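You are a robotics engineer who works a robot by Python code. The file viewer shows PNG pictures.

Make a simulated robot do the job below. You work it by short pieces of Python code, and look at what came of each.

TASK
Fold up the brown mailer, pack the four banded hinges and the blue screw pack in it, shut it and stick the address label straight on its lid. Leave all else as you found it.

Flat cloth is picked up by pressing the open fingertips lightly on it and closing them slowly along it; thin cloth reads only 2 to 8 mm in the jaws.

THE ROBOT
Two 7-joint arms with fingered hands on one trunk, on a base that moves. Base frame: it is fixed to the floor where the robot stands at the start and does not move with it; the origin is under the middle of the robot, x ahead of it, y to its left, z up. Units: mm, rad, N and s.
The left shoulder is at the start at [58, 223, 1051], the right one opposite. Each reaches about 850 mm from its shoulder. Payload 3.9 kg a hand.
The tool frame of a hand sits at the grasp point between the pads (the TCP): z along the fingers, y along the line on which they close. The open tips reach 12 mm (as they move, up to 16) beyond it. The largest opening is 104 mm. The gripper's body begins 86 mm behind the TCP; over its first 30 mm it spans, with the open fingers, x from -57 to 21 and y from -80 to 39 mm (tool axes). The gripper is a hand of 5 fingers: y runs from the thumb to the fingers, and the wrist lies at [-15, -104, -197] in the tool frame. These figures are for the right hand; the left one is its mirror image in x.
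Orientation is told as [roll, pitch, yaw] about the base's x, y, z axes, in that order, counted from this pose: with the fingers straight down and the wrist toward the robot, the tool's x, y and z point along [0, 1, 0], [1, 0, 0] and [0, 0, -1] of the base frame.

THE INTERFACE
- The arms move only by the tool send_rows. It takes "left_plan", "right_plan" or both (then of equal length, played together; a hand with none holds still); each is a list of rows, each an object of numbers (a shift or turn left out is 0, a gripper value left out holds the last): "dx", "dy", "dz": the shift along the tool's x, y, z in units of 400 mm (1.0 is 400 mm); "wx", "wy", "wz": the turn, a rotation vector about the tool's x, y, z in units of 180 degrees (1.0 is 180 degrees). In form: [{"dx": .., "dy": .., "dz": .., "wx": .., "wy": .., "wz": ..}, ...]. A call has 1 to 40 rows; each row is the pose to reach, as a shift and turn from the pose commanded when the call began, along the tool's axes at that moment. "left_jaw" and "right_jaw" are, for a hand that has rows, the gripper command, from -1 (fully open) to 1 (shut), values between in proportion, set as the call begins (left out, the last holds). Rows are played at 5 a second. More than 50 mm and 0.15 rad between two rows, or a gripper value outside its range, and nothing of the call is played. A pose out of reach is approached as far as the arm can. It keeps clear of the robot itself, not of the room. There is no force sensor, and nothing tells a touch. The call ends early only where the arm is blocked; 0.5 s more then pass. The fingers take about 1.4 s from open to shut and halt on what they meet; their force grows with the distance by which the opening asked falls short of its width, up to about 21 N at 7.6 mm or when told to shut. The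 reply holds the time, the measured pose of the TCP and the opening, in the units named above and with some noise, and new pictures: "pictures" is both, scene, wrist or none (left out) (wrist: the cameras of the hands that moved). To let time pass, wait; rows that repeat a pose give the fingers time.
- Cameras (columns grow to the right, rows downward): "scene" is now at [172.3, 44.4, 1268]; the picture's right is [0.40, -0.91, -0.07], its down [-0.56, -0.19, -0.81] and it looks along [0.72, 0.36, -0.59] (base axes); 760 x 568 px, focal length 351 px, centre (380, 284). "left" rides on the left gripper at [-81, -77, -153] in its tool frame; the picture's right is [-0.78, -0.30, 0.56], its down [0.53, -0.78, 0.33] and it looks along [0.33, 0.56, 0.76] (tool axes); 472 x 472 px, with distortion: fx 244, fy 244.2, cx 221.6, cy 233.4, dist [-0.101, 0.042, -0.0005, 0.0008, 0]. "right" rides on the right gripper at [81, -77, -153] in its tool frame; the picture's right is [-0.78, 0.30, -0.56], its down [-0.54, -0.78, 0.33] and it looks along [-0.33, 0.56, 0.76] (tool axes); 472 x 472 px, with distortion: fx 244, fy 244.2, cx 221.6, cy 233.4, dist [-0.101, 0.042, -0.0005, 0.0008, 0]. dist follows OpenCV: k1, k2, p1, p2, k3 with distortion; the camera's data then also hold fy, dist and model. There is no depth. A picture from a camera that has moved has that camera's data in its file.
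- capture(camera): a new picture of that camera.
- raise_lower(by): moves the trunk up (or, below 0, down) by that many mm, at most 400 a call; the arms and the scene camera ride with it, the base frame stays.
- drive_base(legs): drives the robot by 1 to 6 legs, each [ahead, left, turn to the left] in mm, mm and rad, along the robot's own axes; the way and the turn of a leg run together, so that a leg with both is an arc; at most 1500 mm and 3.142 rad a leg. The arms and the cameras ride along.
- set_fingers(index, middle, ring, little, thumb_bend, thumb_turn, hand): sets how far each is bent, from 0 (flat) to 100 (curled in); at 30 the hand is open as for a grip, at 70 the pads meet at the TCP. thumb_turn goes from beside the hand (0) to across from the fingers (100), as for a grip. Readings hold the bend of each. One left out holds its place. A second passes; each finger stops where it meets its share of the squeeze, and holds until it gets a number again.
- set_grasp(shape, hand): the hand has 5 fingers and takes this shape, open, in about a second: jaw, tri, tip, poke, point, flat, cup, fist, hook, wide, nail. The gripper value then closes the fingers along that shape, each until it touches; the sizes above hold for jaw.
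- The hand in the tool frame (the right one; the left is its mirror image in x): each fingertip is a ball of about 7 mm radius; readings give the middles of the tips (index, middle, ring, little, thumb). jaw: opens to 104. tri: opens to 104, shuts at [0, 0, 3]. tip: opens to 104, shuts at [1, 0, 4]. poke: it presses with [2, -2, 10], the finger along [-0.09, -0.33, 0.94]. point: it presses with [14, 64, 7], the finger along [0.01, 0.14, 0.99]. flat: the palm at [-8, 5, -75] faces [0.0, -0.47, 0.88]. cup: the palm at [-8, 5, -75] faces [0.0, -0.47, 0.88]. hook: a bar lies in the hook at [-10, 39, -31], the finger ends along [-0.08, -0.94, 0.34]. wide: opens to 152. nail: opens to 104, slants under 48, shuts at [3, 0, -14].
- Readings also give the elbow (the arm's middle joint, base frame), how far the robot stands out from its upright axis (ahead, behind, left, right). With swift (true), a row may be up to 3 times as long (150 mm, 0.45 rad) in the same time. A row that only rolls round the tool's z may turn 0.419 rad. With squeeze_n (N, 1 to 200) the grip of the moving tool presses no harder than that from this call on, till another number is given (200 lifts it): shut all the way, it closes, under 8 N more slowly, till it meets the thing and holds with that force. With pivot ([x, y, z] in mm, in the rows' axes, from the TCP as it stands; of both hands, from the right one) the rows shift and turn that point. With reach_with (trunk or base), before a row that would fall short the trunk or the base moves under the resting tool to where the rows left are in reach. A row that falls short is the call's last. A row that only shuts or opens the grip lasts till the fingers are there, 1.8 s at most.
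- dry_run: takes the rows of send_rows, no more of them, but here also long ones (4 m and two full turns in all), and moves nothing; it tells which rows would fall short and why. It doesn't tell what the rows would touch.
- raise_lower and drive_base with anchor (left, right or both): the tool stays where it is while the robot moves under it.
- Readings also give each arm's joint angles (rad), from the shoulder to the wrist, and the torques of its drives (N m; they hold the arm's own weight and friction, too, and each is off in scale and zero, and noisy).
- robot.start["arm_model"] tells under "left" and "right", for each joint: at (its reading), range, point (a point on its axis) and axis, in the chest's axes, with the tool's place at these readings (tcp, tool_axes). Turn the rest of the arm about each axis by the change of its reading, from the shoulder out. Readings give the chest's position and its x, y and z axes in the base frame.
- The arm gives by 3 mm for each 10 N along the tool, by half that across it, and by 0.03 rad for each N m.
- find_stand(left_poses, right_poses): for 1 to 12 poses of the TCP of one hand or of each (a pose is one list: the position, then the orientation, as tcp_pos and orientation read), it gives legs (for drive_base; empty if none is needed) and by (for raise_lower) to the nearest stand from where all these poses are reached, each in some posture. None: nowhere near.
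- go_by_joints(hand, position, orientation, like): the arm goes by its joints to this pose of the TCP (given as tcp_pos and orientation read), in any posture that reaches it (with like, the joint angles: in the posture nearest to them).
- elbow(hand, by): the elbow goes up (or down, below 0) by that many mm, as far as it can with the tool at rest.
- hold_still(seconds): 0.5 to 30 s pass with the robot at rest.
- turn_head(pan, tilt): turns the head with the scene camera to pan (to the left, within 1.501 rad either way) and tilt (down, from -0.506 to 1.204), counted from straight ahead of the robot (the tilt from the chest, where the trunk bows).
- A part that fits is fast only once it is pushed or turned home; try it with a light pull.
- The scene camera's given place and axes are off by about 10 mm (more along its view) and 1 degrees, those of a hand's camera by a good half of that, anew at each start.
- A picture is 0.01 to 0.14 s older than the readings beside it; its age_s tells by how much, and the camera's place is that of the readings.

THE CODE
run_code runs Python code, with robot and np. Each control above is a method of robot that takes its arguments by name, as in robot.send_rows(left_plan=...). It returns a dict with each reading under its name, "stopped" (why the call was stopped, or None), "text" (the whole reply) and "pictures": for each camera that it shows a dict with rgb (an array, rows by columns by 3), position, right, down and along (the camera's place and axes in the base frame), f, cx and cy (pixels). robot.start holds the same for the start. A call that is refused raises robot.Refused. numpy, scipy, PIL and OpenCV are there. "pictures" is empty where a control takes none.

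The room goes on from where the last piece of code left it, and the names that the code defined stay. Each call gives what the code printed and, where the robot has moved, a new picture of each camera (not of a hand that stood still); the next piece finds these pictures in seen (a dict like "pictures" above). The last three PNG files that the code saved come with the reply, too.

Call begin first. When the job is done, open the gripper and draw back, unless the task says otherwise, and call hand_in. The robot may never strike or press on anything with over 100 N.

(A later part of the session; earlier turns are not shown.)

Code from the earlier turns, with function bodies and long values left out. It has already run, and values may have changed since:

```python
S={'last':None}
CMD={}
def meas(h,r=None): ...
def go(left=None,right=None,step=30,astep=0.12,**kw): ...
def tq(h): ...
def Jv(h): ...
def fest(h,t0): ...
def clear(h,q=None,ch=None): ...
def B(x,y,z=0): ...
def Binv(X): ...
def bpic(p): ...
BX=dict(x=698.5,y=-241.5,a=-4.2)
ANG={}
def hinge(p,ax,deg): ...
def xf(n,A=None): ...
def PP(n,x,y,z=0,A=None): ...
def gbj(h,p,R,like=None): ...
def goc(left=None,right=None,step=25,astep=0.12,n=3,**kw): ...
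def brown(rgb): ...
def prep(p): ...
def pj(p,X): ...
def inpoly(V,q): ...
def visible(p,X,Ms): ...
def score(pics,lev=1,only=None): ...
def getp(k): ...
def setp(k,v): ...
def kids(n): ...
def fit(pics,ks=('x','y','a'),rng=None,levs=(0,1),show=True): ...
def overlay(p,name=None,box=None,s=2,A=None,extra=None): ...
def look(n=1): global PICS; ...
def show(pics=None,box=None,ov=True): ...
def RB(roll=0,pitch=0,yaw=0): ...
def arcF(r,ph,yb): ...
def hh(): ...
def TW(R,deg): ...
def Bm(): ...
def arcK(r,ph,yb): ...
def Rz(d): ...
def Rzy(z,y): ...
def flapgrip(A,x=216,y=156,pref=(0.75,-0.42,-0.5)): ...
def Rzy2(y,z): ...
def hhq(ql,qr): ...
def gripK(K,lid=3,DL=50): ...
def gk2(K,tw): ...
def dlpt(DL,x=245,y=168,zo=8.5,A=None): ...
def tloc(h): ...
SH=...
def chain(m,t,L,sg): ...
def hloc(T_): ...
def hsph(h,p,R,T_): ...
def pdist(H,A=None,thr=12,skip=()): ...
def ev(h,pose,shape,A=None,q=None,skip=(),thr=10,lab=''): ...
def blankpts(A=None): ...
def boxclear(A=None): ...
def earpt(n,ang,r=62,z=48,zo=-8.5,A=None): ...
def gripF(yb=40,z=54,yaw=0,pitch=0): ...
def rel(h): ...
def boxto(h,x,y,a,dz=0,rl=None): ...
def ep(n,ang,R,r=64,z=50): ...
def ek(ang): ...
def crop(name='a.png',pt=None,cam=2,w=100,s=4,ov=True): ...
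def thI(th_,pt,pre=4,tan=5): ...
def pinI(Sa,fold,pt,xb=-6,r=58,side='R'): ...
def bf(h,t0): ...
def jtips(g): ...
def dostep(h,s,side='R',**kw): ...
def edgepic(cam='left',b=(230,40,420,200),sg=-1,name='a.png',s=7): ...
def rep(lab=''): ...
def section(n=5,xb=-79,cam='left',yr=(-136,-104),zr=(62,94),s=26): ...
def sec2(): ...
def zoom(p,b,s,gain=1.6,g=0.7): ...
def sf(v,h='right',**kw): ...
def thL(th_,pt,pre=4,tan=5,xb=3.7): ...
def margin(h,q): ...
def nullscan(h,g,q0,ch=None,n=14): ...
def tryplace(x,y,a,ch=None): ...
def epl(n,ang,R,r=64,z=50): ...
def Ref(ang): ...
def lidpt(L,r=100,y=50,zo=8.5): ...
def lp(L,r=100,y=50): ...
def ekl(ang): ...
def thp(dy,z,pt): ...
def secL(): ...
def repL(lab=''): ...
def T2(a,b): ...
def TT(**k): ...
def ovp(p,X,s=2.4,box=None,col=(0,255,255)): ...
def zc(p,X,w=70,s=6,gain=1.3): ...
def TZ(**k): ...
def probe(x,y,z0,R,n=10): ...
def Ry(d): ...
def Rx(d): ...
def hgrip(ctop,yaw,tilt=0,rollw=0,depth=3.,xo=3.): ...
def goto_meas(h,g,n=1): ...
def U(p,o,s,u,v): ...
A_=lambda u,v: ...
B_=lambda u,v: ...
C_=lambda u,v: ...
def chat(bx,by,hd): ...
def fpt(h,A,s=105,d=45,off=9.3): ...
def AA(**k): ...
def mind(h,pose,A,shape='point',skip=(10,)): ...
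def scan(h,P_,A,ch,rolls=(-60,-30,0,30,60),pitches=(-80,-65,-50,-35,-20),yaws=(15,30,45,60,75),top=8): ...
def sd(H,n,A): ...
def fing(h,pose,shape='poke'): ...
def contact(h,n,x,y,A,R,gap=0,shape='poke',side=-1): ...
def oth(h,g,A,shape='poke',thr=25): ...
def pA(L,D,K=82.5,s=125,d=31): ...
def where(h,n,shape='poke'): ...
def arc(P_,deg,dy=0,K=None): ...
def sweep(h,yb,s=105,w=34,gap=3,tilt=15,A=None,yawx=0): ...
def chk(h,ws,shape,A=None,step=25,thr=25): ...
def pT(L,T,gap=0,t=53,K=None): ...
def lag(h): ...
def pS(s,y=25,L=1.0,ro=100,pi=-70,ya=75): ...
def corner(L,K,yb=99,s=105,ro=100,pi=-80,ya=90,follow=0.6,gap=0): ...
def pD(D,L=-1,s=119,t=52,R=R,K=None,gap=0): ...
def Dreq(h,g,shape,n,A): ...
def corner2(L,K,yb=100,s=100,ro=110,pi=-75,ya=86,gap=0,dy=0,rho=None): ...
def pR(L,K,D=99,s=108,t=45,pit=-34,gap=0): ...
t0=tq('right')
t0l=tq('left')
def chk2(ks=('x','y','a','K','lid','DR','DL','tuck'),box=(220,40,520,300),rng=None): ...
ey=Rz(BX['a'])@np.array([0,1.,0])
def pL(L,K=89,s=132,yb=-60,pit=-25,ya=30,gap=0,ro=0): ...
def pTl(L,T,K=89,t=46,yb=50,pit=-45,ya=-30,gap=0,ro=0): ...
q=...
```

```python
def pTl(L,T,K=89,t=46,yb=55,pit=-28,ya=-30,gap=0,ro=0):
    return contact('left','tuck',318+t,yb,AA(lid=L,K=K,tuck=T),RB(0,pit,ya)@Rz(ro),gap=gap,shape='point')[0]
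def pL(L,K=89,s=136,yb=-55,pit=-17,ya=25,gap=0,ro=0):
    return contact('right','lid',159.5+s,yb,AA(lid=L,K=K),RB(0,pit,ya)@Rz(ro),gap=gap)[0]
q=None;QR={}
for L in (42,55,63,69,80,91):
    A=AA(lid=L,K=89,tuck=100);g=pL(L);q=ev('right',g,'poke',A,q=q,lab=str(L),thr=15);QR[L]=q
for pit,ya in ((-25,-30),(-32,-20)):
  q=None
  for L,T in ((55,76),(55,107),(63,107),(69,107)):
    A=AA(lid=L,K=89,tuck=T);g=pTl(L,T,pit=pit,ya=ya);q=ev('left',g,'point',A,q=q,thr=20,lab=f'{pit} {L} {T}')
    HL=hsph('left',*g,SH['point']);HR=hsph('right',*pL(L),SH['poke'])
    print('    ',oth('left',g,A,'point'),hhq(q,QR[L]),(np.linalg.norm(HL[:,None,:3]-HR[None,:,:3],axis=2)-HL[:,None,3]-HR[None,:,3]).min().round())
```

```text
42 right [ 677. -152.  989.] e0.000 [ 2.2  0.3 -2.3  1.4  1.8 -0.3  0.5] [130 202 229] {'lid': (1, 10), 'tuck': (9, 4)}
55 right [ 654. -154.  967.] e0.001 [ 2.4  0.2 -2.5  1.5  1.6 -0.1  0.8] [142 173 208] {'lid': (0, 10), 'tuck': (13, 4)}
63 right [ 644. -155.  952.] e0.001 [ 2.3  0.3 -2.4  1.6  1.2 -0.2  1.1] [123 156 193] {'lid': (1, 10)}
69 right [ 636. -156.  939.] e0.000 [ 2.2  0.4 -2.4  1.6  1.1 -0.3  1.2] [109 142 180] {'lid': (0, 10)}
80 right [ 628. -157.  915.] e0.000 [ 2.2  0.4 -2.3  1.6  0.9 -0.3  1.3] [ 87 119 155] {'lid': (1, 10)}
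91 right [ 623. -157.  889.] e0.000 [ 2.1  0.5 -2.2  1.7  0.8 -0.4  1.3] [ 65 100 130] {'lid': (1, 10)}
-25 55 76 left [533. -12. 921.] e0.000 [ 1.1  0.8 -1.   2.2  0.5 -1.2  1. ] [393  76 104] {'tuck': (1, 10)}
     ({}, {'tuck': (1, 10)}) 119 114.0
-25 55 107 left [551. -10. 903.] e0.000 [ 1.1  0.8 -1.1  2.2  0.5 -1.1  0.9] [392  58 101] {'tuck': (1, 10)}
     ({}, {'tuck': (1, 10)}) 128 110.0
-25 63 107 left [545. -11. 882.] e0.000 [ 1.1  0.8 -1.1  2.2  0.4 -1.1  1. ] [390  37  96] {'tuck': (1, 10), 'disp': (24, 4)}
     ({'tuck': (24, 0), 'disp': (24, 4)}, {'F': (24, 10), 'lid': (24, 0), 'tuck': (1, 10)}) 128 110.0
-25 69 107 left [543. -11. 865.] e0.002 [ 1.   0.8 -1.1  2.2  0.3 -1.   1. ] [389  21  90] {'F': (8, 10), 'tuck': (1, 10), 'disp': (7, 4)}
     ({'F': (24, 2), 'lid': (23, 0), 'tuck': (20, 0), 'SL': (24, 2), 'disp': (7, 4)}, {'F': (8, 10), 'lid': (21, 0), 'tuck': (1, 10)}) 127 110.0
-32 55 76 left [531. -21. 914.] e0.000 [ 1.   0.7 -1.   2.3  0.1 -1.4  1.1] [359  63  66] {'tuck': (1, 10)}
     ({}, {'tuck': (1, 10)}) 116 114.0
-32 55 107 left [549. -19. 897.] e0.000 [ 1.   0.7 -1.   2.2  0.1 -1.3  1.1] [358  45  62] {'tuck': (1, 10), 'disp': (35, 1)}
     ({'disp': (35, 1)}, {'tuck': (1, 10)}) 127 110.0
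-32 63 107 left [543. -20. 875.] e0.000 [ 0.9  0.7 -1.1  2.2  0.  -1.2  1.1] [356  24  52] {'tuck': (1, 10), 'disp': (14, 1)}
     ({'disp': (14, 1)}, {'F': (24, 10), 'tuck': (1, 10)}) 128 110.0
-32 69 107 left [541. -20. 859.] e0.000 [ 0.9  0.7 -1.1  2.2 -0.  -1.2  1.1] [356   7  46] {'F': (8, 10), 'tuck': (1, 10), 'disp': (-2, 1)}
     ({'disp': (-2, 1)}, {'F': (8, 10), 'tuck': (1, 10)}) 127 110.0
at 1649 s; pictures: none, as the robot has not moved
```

```python
for pit,ya,yb in ((-12,-30,65),(-18,-35,70),(-15,-45,70),(-22,-45,75)):
  q=None
  for L,T in ((55,76),(63,107),(69,107)):
    A=AA(lid=L,K=89,tuck=T);g=pTl(L,T,pit=pit,ya=ya,yb=yb);q=ev('left',g,'point',A,q=q,thr=20,lab=f'{pit} {ya} {L} {T}')
    print('    ',oth('left',g,A,'point'),hhq(q,QR[L]))
g0=CMD['right'];gl=pL(42,gap=15)
wsR=[(g0[0]-ey*35,g0[1]),(g0[0]-ey*45+[0,0,60],g0[1]),(np.r_[gl[0][:2]+[0,-50],1050],gl[1]),(gl[0]+[0,0,40],gl[1]),gl]
chk('right',wsR,'poke')
```

```text
-12 -30 55 76 left [528.   0. 935.] e0.000 [ 1.4  0.8 -1.1  2.1  0.8 -1.3  0.9] [394  95 138] {'tuck': (1, 10)}
     ({}, {'tuck': (1, 10)}) 105
-12 -30 63 107 left [540.   1. 895.] e0.000 [ 1.3  0.8 -1.2  2.1  0.8 -1.2  0.9] [392  58 124] {'lid': (18, 0), 'tuck': (1, 10), 'disp': (39, 4)}
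     ({'lid': (19, 0), 'tuck': (17, 0), 'disp': (39, 4)}, {'F': (24, 10), 'lid': (18, 0), 'tuck': (1, 10)}) 100
-12 -30 69 107 left [538.   1. 879.] e0.002 [ 1.3  0.8 -1.2  2.1  0.7 -1.2  0.9] [391  41 118] {'F': (8, 10), 'lid': (14, 0), 'tuck': (0, 10), 'disp': (22, 4)}
     ({'lid': (15, 0), 'tuck': (13, 0), 'disp': (22, 4)}, {'F': (8, 10), 'lid': (14, 0), 'tuck': (0, 10)}) 99
-18 -35 55 76 left [533.   8. 928.] e0.001 [ 1.3  0.9 -1.1  2.2  0.8 -1.1  0.8] [420  90 131] {'tuck': (1, 10)}
     ({}, {'tuck': (1, 10)}) 130
-18 -35 63 107 left [545.  10. 889.] e0.000 [ 1.2  0.9 -1.1  2.1  0.7 -1.   0.8] [418  53 119] {'tuck': (1, 10), 'disp': (33, 4)}
     ({'lid': (21, 0), 'tuck': (19, 0), 'disp': (33, 4)}, {'F': (24, 10), 'lid': (20, 0), 'tuck': (1, 10)}) 132
-18 -35 69 107 left [542.   9. 872.] e0.002 [ 1.2  0.9 -1.2  2.1  0.7 -1.   0.8] [417  38 113] {'F': (8, 10), 'lid': (17, 0), 'tuck': (1, 10), 'disp': (16, 4)}
     ({'lid': (17, 0), 'tuck': (16, 0), 'disp': (16, 4)}, {'F': (8, 10), 'lid': (17, 0), 'tuck': (1, 10)}) 131
-15 -45 55 76 left [540.  16. 931.] e0.000 [ 1.4  1.  -1.2  2.   1.1 -1.   0.5] [448  97 150] {'tuck': (1, 10)}
     ({}, {'tuck': (1, 10)}) 136
-15 -45 63 107 left [552.  17. 892.] e0.000 [ 1.3  0.9 -1.2  2.   1.  -0.9  0.5] [446  63 133] {'lid': (17, 0), 'tuck': (1, 10), 'disp': (38, 4)}
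     ({'lid': (17, 0), 'tuck': (15, 0), 'disp': (38, 4)}, {'F': (24, 10), 'lid': (17, 0), 'tuck': (1, 10)}) 146
-15 -45 69 107 left [549.  17. 876.] e0.002 [ 1.3  0.9 -1.2  2.   1.  -0.8  0.5] [446  48 117] {'F': (8, 10), 'lid': (13, 0), 'tuck': (0, 10), 'disp': (23, 4)}
     ({'F': (24, 1), 'lid': (13, 0), 'tuck': (12, 0), 'SL': (23, 1), 'disp': (23, 4)}, {'F': (8, 10), 'lid': (14, 0), 'tuck': (0, 10)}) 146
-22 -45 55 76 left [541.  20. 924.] e0.000 [ 1.3  1.  -1.2  2.1  1.  -0.8  0.6] [460  90 145] {'tuck': (1, 10)}
     ({}, {'tuck': (1, 10)}) 148
-22 -45 63 107 left [553.  21. 885.] e0.000 [ 1.2  1.  -1.2  2.   0.9 -0.7  0.5] [459  57 123] {'tuck': (1, 10), 'disp': (32, 4)}
     ({'lid': (21, 0), 'tuck': (18, 0), 'disp': (32, 4)}, {'F': (24, 10), 'lid': (20, 0), 'tuck': (1, 10)}) 164
-22 -45 69 107 left [551.  21. 868.] e0.002 [ 1.2  1.  -1.2  2.   0.8 -0.7  0.6] [458  43 106] {'F': (8, 10), 'lid': (17, 0), 'tuck': (0, 10), 'SL': (19, 1), 'disp': (17, 4)}
     ({'F': (20, 1), 'lid': (17, 0), 'tuck': (15, 0), 'eFL': (22, 1), 'SL': (19, 1), 'TL': (22, 1), 'IL': (24, 1), 'disp': (17, 4)}, {'F': (8, 10), 'lid': (17, 0), 'tuck': (0, 10)}) 166
right {'tuck': (16, 4), 'DR': (13, 10), 'lid': (14, 10)} [ 23 173 148] 0.002 [ 2.1  0.4 -2.1  1.3  1.7 -0.4  0.4]
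at 1649 s; pictures: none, as the robot has not moved
```

```python
wsR=[(g0[0]-ey*28+[0,0,8],g0[1]),(g0[0]-ey*35+[0,0,65],g0[1]),(np.r_[gl[0][:2]+[0,-50],1050],gl[1]),(gl[0]+[0,0,40],gl[1])]
chk('right',wsR,'poke')
goc(right=wsR[0],step=7,check=False);print(clear('right'))
goc(right=wsR[1:],step=18,check=False);print(clear('right'),np.round(S['last']['right_joint angles'],2))
look(2);fit(PICS,('x','y','a','K','lid','DR','DL','tuck'),rng=dict(DR=(80,100)));where('left','lid','point');where('right','lid');show(box=(220,100,520,310))
```

```text
right {'lid': (16, 10), 'tuck': (14, 4), 'DR': (9, 10)} [ 29 173 152] 0.002 [ 2.2  0.4 -2.   1.3  1.8 -0.5  0.4]
[ 29 187 156]
[122 249 281] [ 2.14  0.39 -2.    1.28  1.75 -0.56  0.36]
{'x': 669.4, 'y': -94.7, 'a': 5.5, 'K': 90.6, 'lid': 39.9, 'DR': 78.9, 'DL': 98.2, 'tuck': 72.1} 379.6
left lid min d -0.7 at 10 s,y,z [ 97.6 112.8  -8.8] tip [ 96.2 103.4  -8.4]
right lid min d 41.3 at 13 s,y,z [165.6 -54.3 -49.8] tip [165.6 -54.3 -49.8]
at 1657 s; pictures: scene, right, a.png, b.png
```

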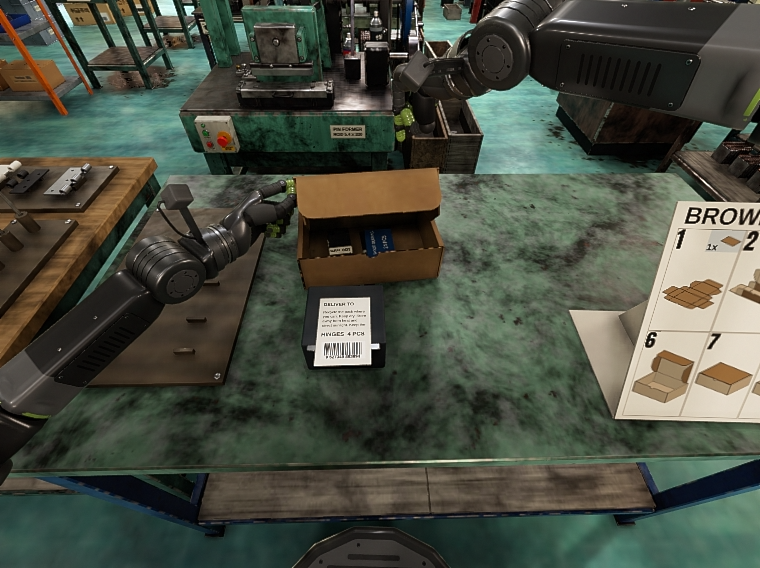

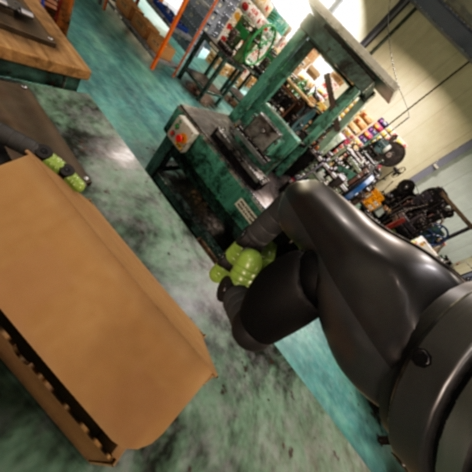

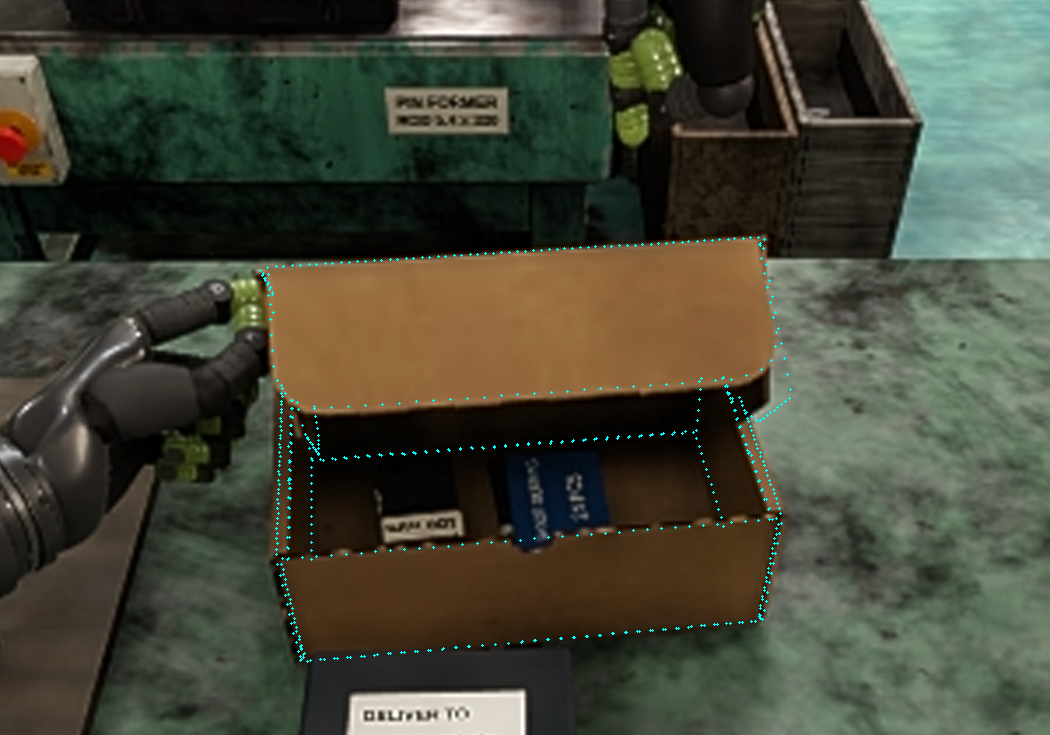

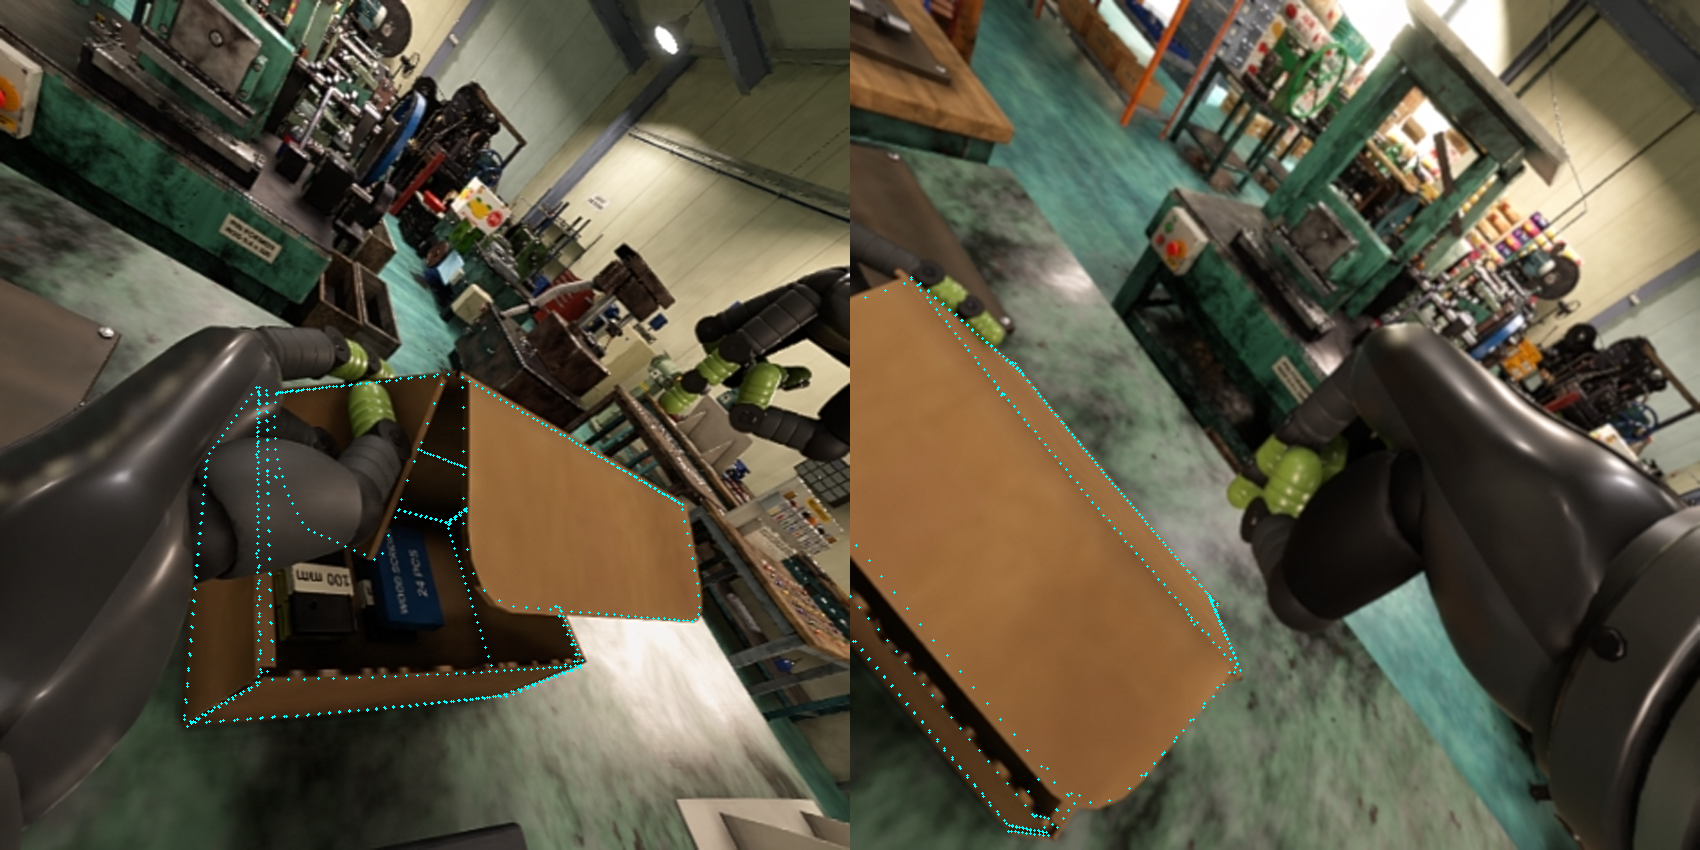

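```python
ANG['DR']=88
t0=tq('right')
for L,gp in ((41.5,12),(41.5,4),(42,0),(43.5,0),(45,0)):
    go(right=pL(L,gap=gp),step=8,check=False);print(lag('right'),fest('right',t0).round(1))
look(1);fit(PICS,('x','y','a','K','lid'));where('left','lid','point');where('right','lid');show(box=(220,100,520,310))
```

```text
[-0.2 -1.1 -1.1] [-0.8  0.1  0.6]
[-0.9 -1.3 -1. ] [-0.4 -0.1  0.3]
[-0.   0.5  0.1] [0.8 0.9 0.3]
[-0.1 -0.5  0.2] [0.1 0.3 2.4]
[-0.1  0.3  1.2] [ 0.3 -0.   3.1]
{'x': 669.0, 'y': -93.8, 'a': 5.7, 'K': 92.9, 'lid': 38.8} 356.8
left lid min d 2.4 at 10 s,y,z [ 94.8 111.8 -11.9] tip [ 93.5 102.3 -11.4]
right lid min d -0.7 at 13 s,y,z [133.7 -55.6  -8.3] tip [133.7 -55.6  -8.3]
at 1662 s; pictures: scene, right, a.png, b.png
```

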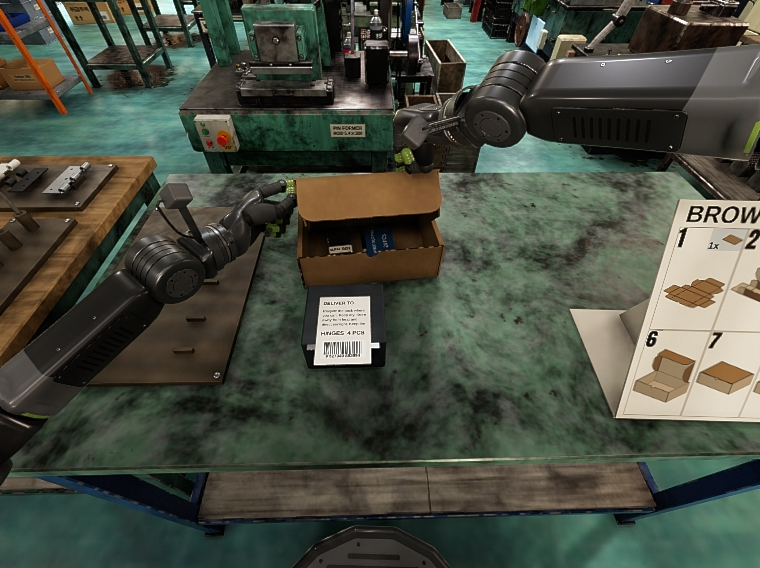

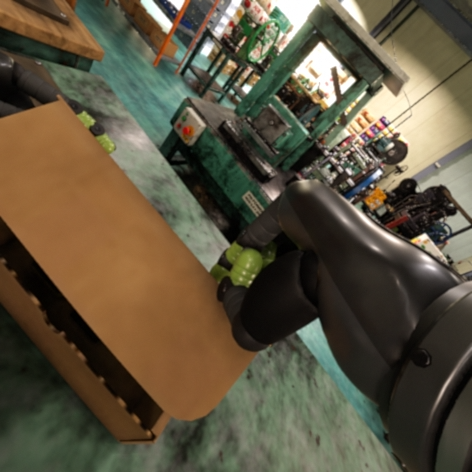

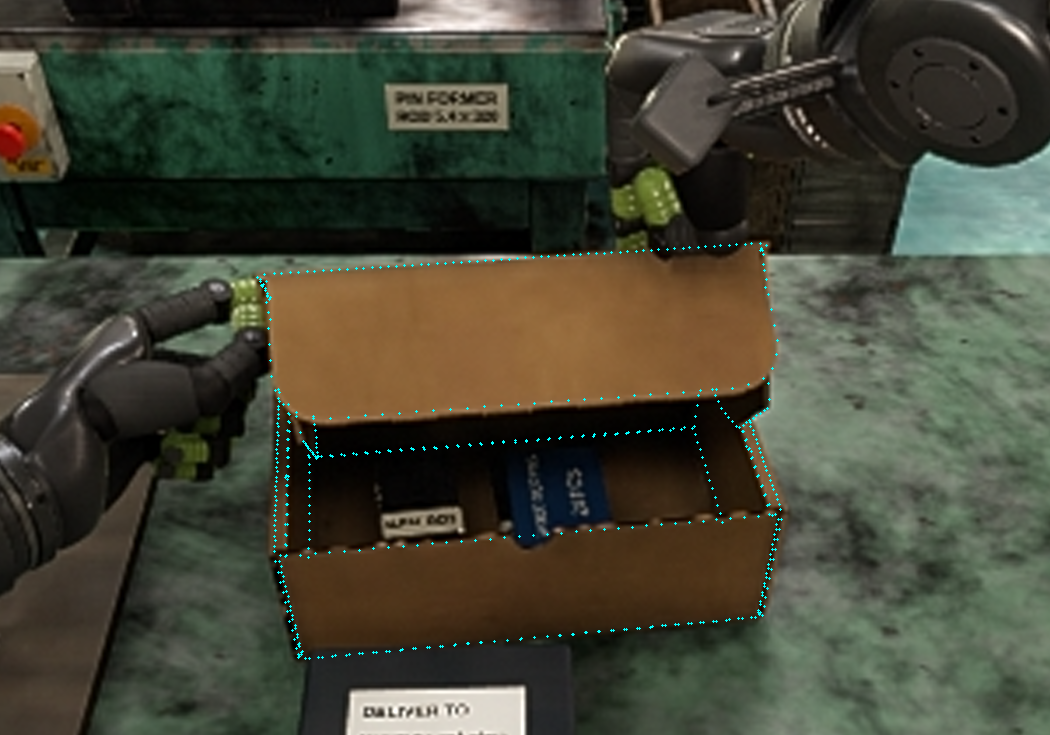

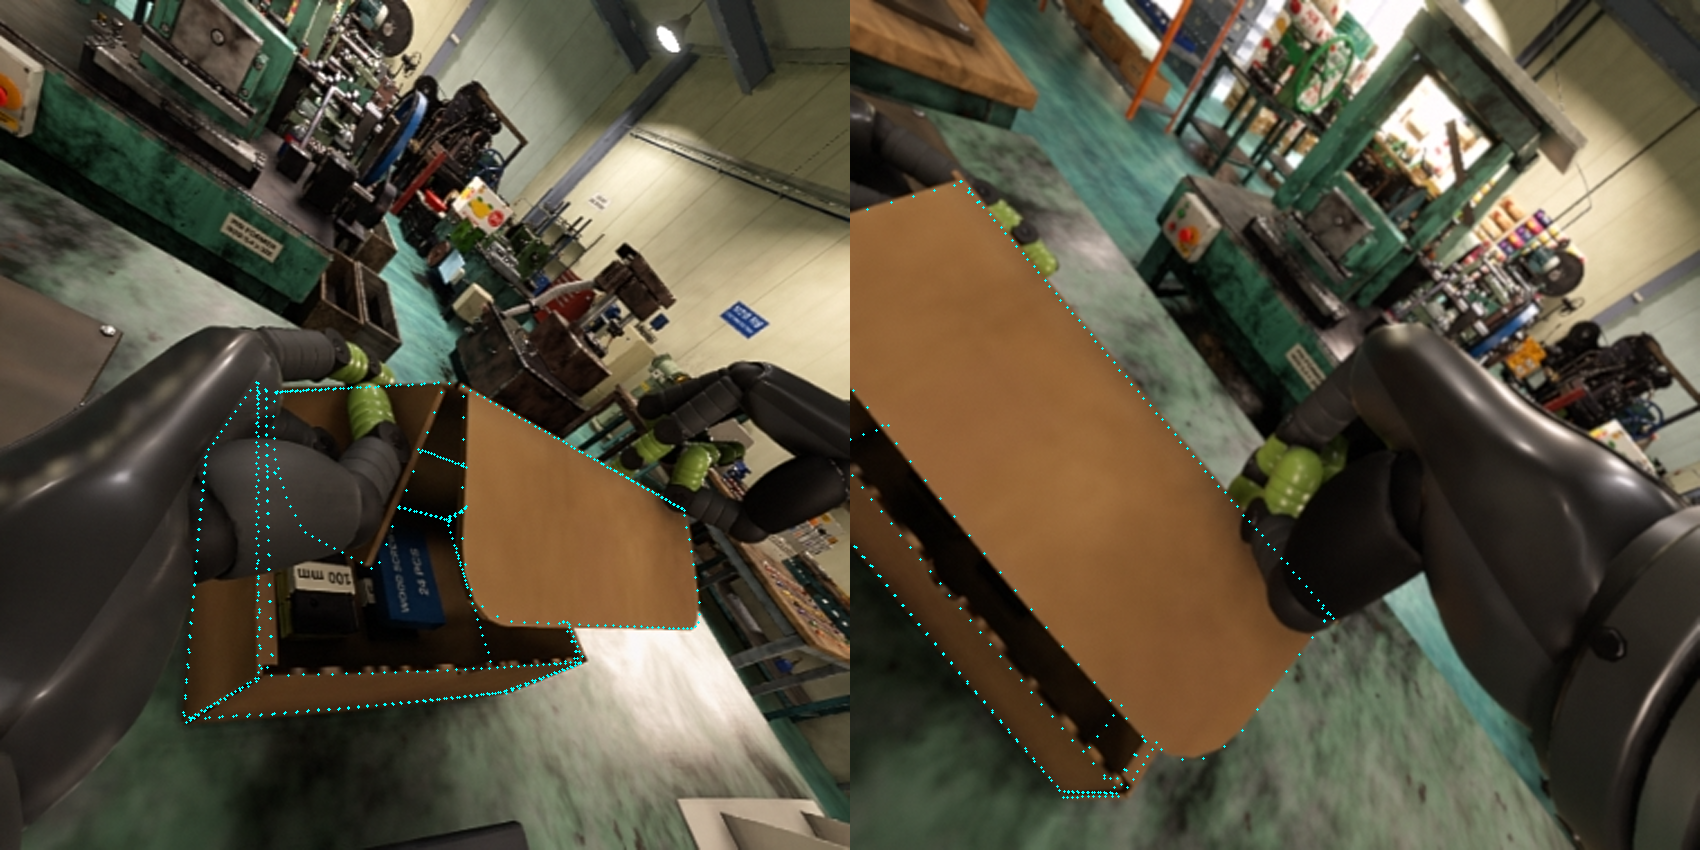

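```python
def pTl(L,T,K=90,t=46,yb=70,pit=-15,ya=-40,gap=0,ro=0):
    return contact('left','tuck',318+t,yb,AA(lid=L,K=K,tuck=T),RB(0,pit,ya)@Rz(ro),gap=gap,shape='point')[0]
g0=CMD['left'];gt=pTl(54,73,gap=25)
wsL=[(g0[0]+ey*45+[0,0,3],g0[1]),(g0[0]+ey*70+[-30,0,50],g0[1]),(gt[0]+ey*70+[0,0,60],gt[1])]
chk('left',wsL,'point');print(gt[0])
goc(left=wsL[0],step=8,check=False)
goc(left=wsL[1:],step=18,check=False);print(clear('left'),np.round(S['last']['left_joint angles'],2))
for L in (48,51,55):
    go(right=pL(L),step=8,check=False);print(lag('right'),fest('right',t0).round(1),clear('right'))
ANG['lid']=52;ANG['K']=90;ANG['DL']=88
look(2);fit(PICS,('x','y','a','K','lid','tuck'),rng=dict(lid=(40,60)));where('right','lid');show(box=(220,100,520,310))
```

```text
left {'lid': (7, 10), 'DL': (7, 10)} [512  99  62] 0.0 [ 1.4  1.1 -0.9  2.1  1.3 -1.2  0.5]
[516.888  11.076 953.502]
[513 197 175] [ 1.38  1.1  -0.86  2.15  1.27 -1.19  0.48]
[-0.7 -0.6 -0.5] [ 0.3 -0.2  2.1] [103 188 221]
[-1.  -1.2 -0.9] [1.2 0.7 2. ] [105 181 216]
[-1.3 -0.9  0.1] [2.3 1.2 1.3] [ 94 172 208]
{'x': 670.0, 'y': -94.8, 'a': 5.0, 'K': 89.6, 'lid': 54.9, 'tuck': 69.9} 391.8
right lid min d 0.6 at 13 s,y,z [136.6 -55.   -9.6] tip [136.6 -55.   -9.6]
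at 1673 s; pictures: scene, right, left, a.png, b.png
```

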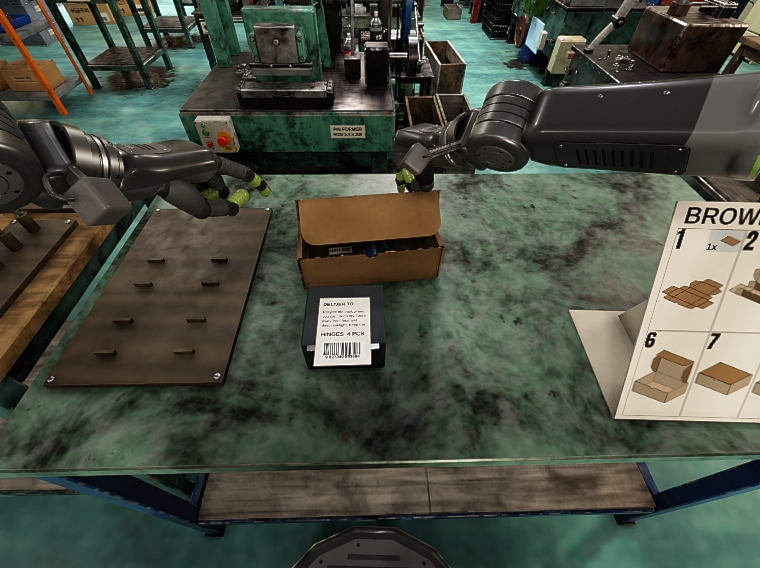

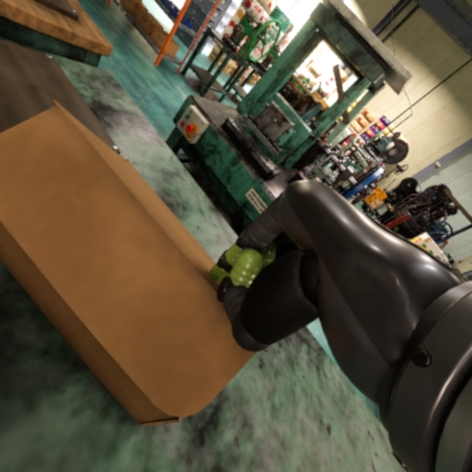

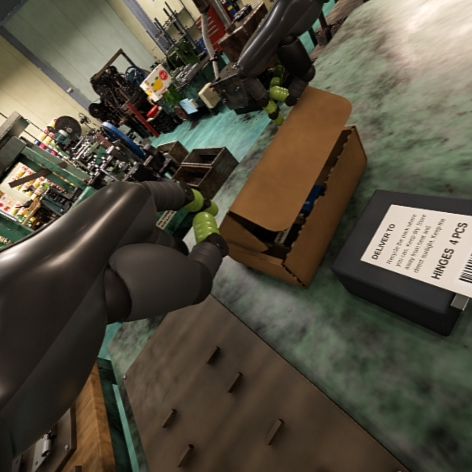

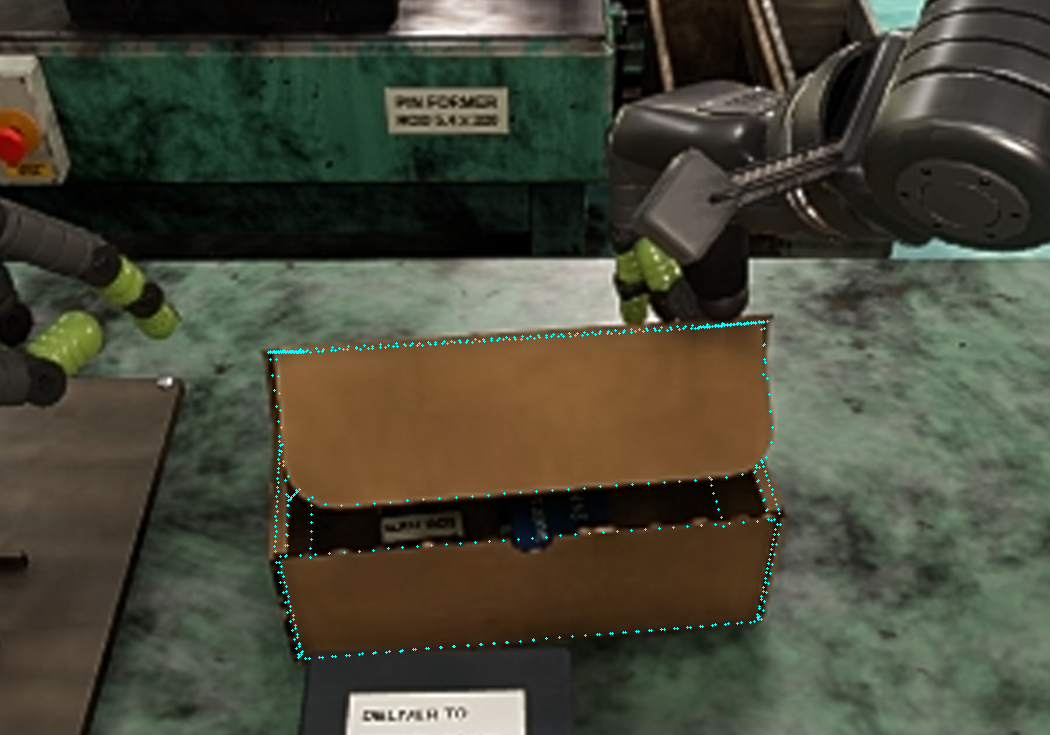

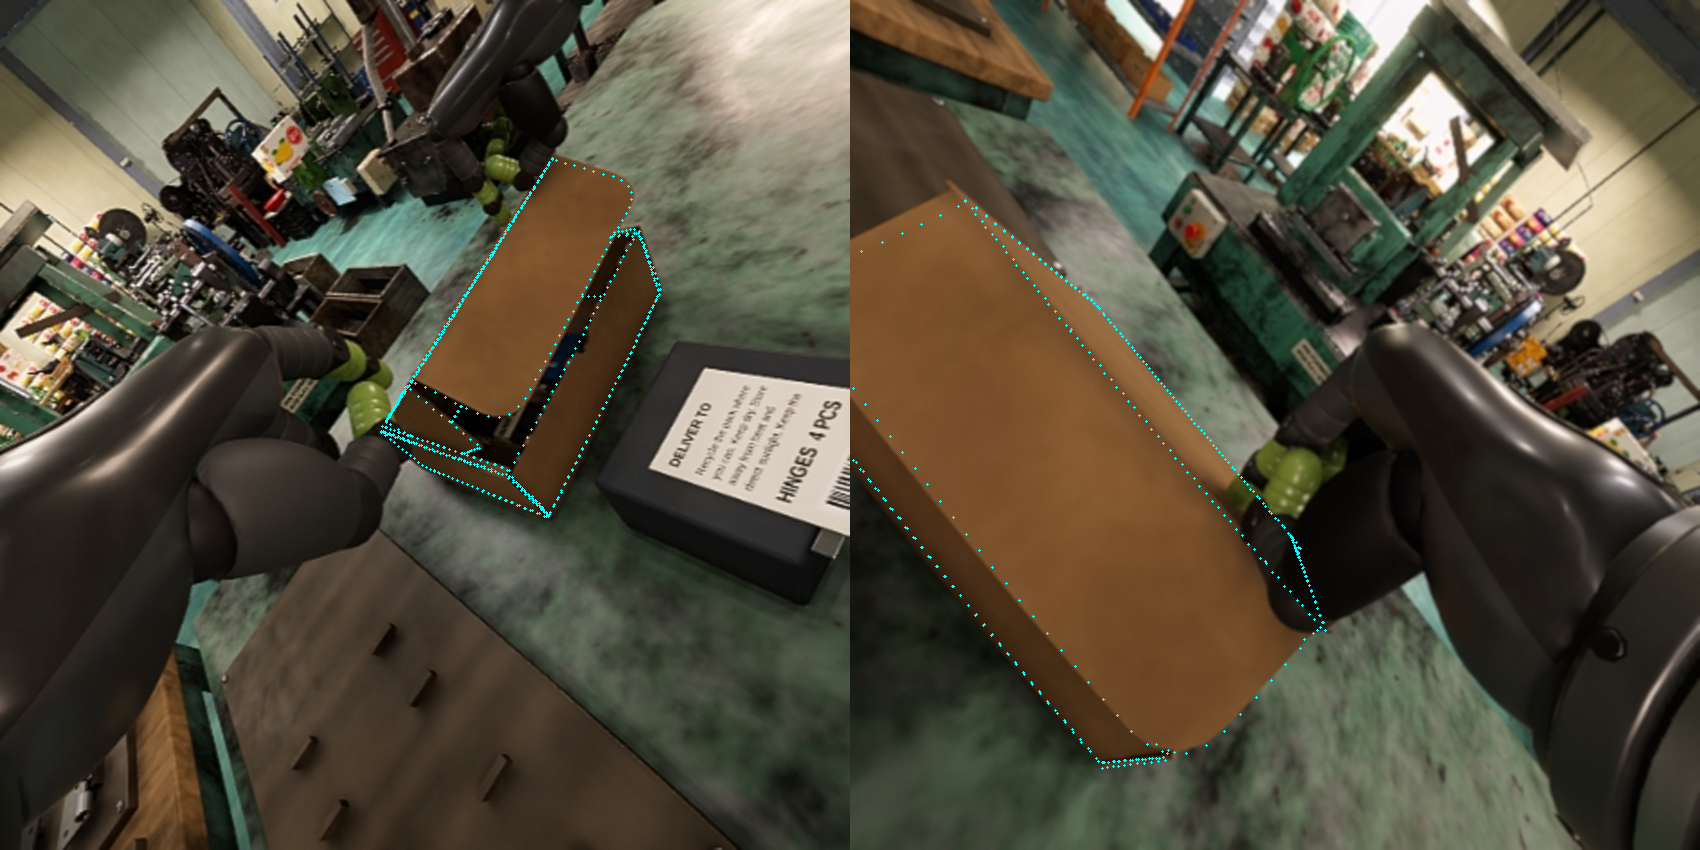

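```python
Lc=ANG['lid'];Kc=ANG['K']
ws=[pTl(Lc,71,Kc,gap=22),pTl(Lc,71,Kc,gap=6)]
chk('left',ws+[pTl(Lc,T,Kc) for T in (80,95,107)],'point',A=AA(tuck=107))
go(left=ws,step=15);t0l=tq('left')
for T in (75,84,93,101,108):
    go(left=pTl(Lc,T,Kc),step=7);print(T,lag('left'),fest('left',t0l).round(1),S['last']['left_bend'][0],S['last']['left_fingertips'][0])
ANG['tuck']=103
look(2);fit(PICS,('x','y','a','K','lid','tuck'),rng=dict(tuck=(85,115)));where('right','lid');show(box=(220,100,520,310))
```

```text
left {'tuck': (1, 10), 'lid': (22, 0)} [434  80 121] 0.002 [ 1.2  0.9 -1.   2.   0.9 -1.   0.5]
75 [-1.2  0.7  0.4] [-1.   0.4  2. ] 29.0 [-13.8, 62.1, -0.1]
84 [ 0.4 -0.   1.9] [-0.6 -0.6  1.9] 28.0 [-14.4, 62.9, 0.3]
93 [-0.9  1.5  1.4] [-3.3  0.6  4.1] 29.0 [-13.4, 62.5, -1.0]
101 [-1.8 -0.9  1.9] [-2.8  0.   3.6] 30.0 [-13.4, 61.2, 0.3]
108 [ 0.  -0.1  2.1] [-4.  -0.2  3.3] 29.0 [-13.4, 62.4, 1.2]
{'x': 670.4, 'y': -95.3, 'a': 5.6, 'K': 89.6, 'lid': 56.8, 'tuck': 111.4} 438.9
right lid min d 4.8 at 13 s,y,z [137.5 -53.9 -13.8] tip [137.5 -53.9 -13.8]
at 1679 s; pictures: scene, left, a.png, b.png
```

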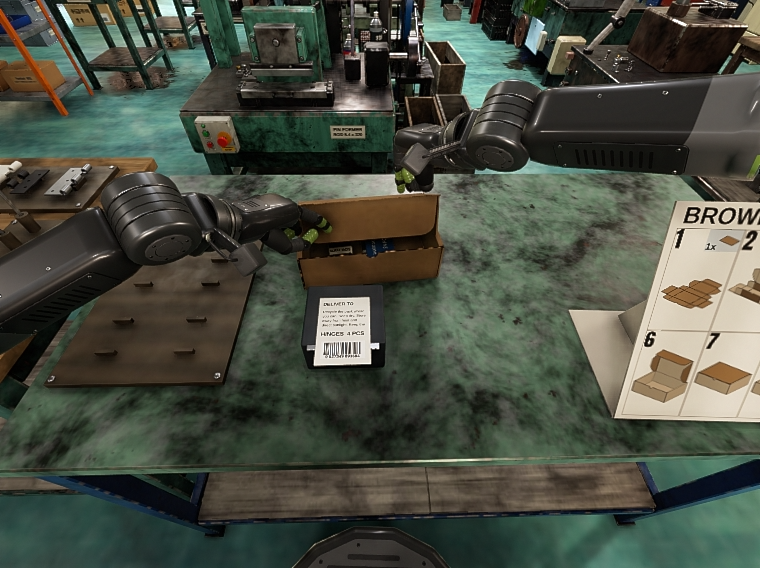

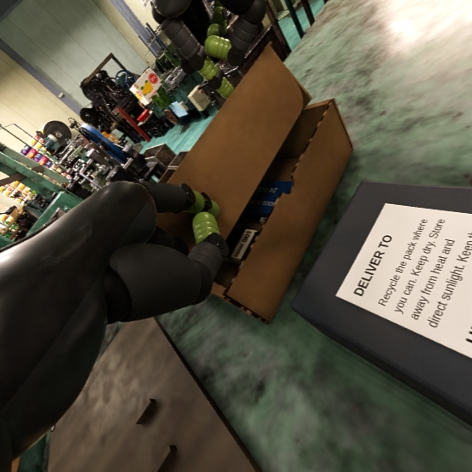

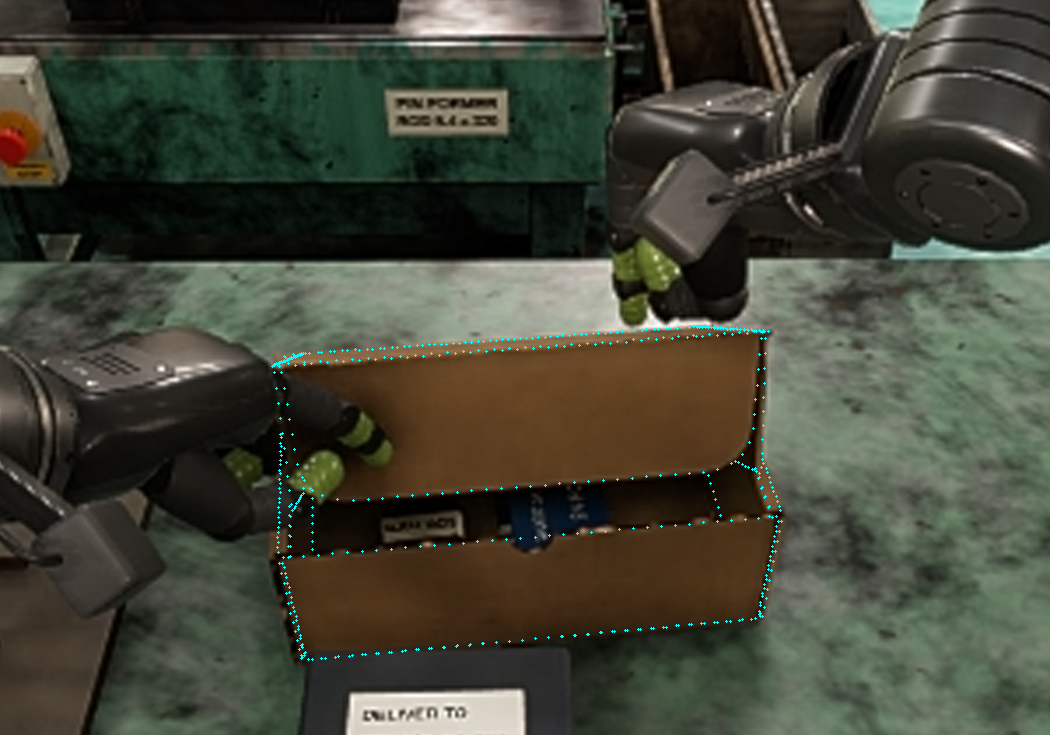

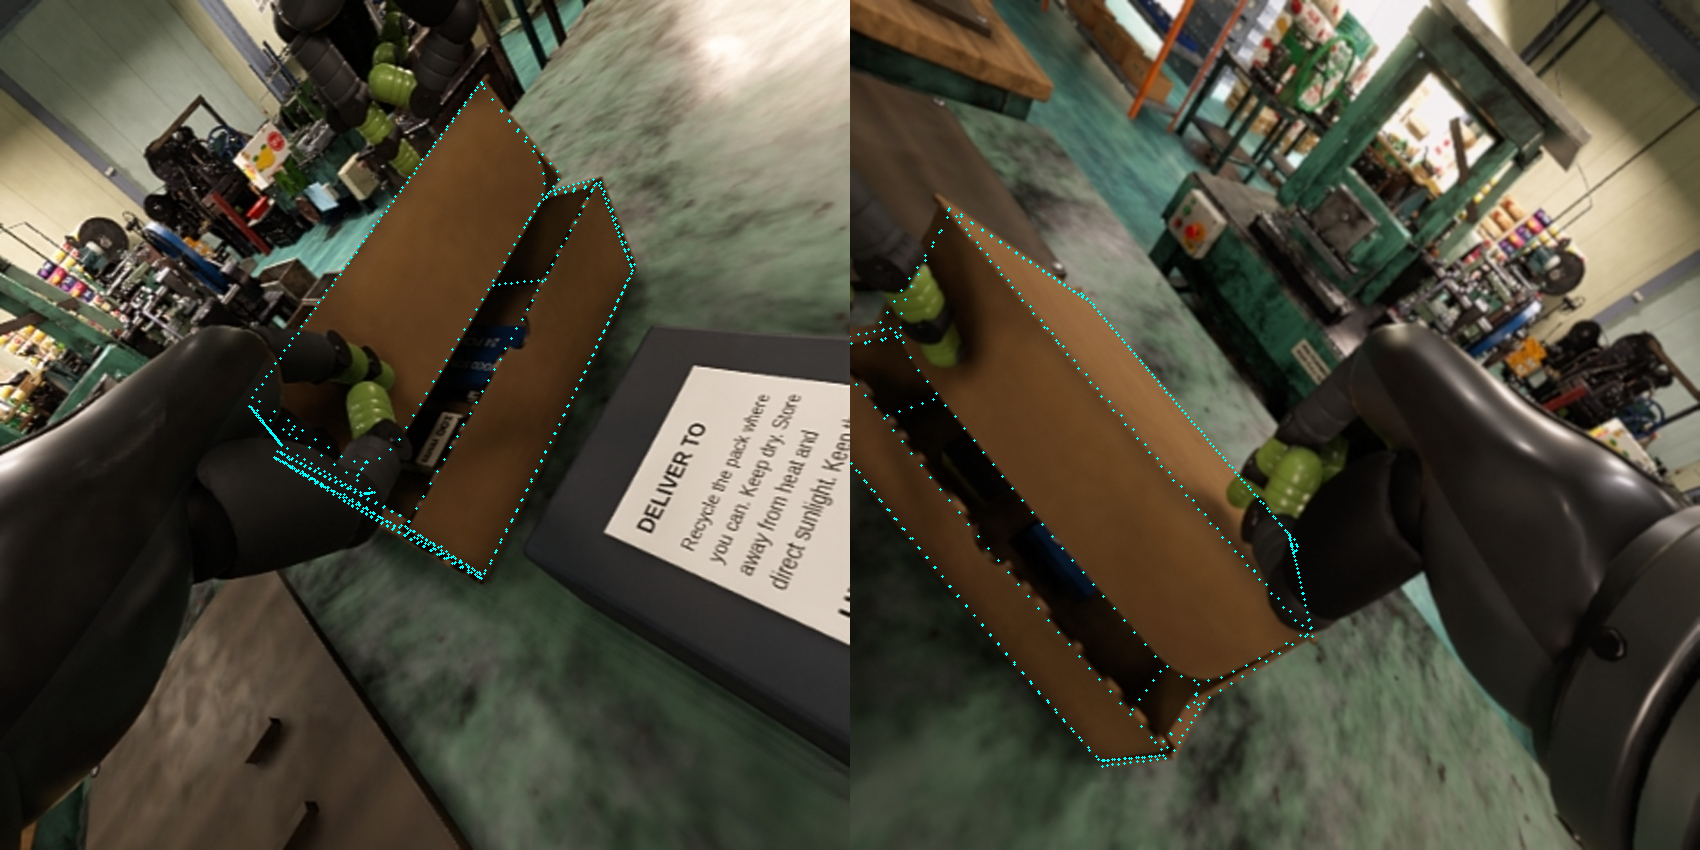

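```python
for L in (58,61,64,67,69.5):
    go(left=pTl(L,108,89.5,t=42),right=pL(L,89.5),step=7,check=False);print(L,lag('left'),lag('right'),fest('left',t0l).round(1),fest('right',t0).round(1),clear('left'),clear('right')[0])
ANG['lid']=69;ANG['tuck']=107
look(2);fit(PICS,('x','y','a','K','lid','tuck'),rng=dict(lid=(55,78),tuck=(90,115)));where('right','lid');show(box=(220,100,520,310))
```

```text
58 [-2.5  0.2  0.1] [ 0.8  0.  -0.9] [-2.3 -0.4  2.3] [0.2 0.4 2.7] [429  76 119] 91
61 [-0.9  1.   3.1] [-0.7 -0.   0.5] [-2.5 -0.3  1.5] [0.6 0.1 2.7] [430  68 117] 87
64 [-0.7  1.3  1.7] [-1.1  0.3 -0.7] [-2.9  0.   1.7] [1.2 0.8 2.5] [429  59 115] 84
67 [-0.7  0.2  1.2] [-1.2  0.7 -0.8] [-1.4 -1.2  0.9] [0.4 0.6 2.5] [429  51 112] 79
69.5 [-0.4  1.  -0.5] [-1.1 -0.5 -0.3] [ 1.2 -3.2 -1.6] [0.8 0.9 2.3] [429  45 111] 76
{'x': 669.7, 'y': -95.6, 'a': 5.8, 'K': 90.0, 'lid': 69.1, 'tuck': 117.2} 398.7
right lid min d -0.1 at 13 s,y,z [135.8 -55.   -8.9] tip [135.8 -55.   -8.9]
at 1685 s; pictures: scene, right, left, a.png, b.png
```

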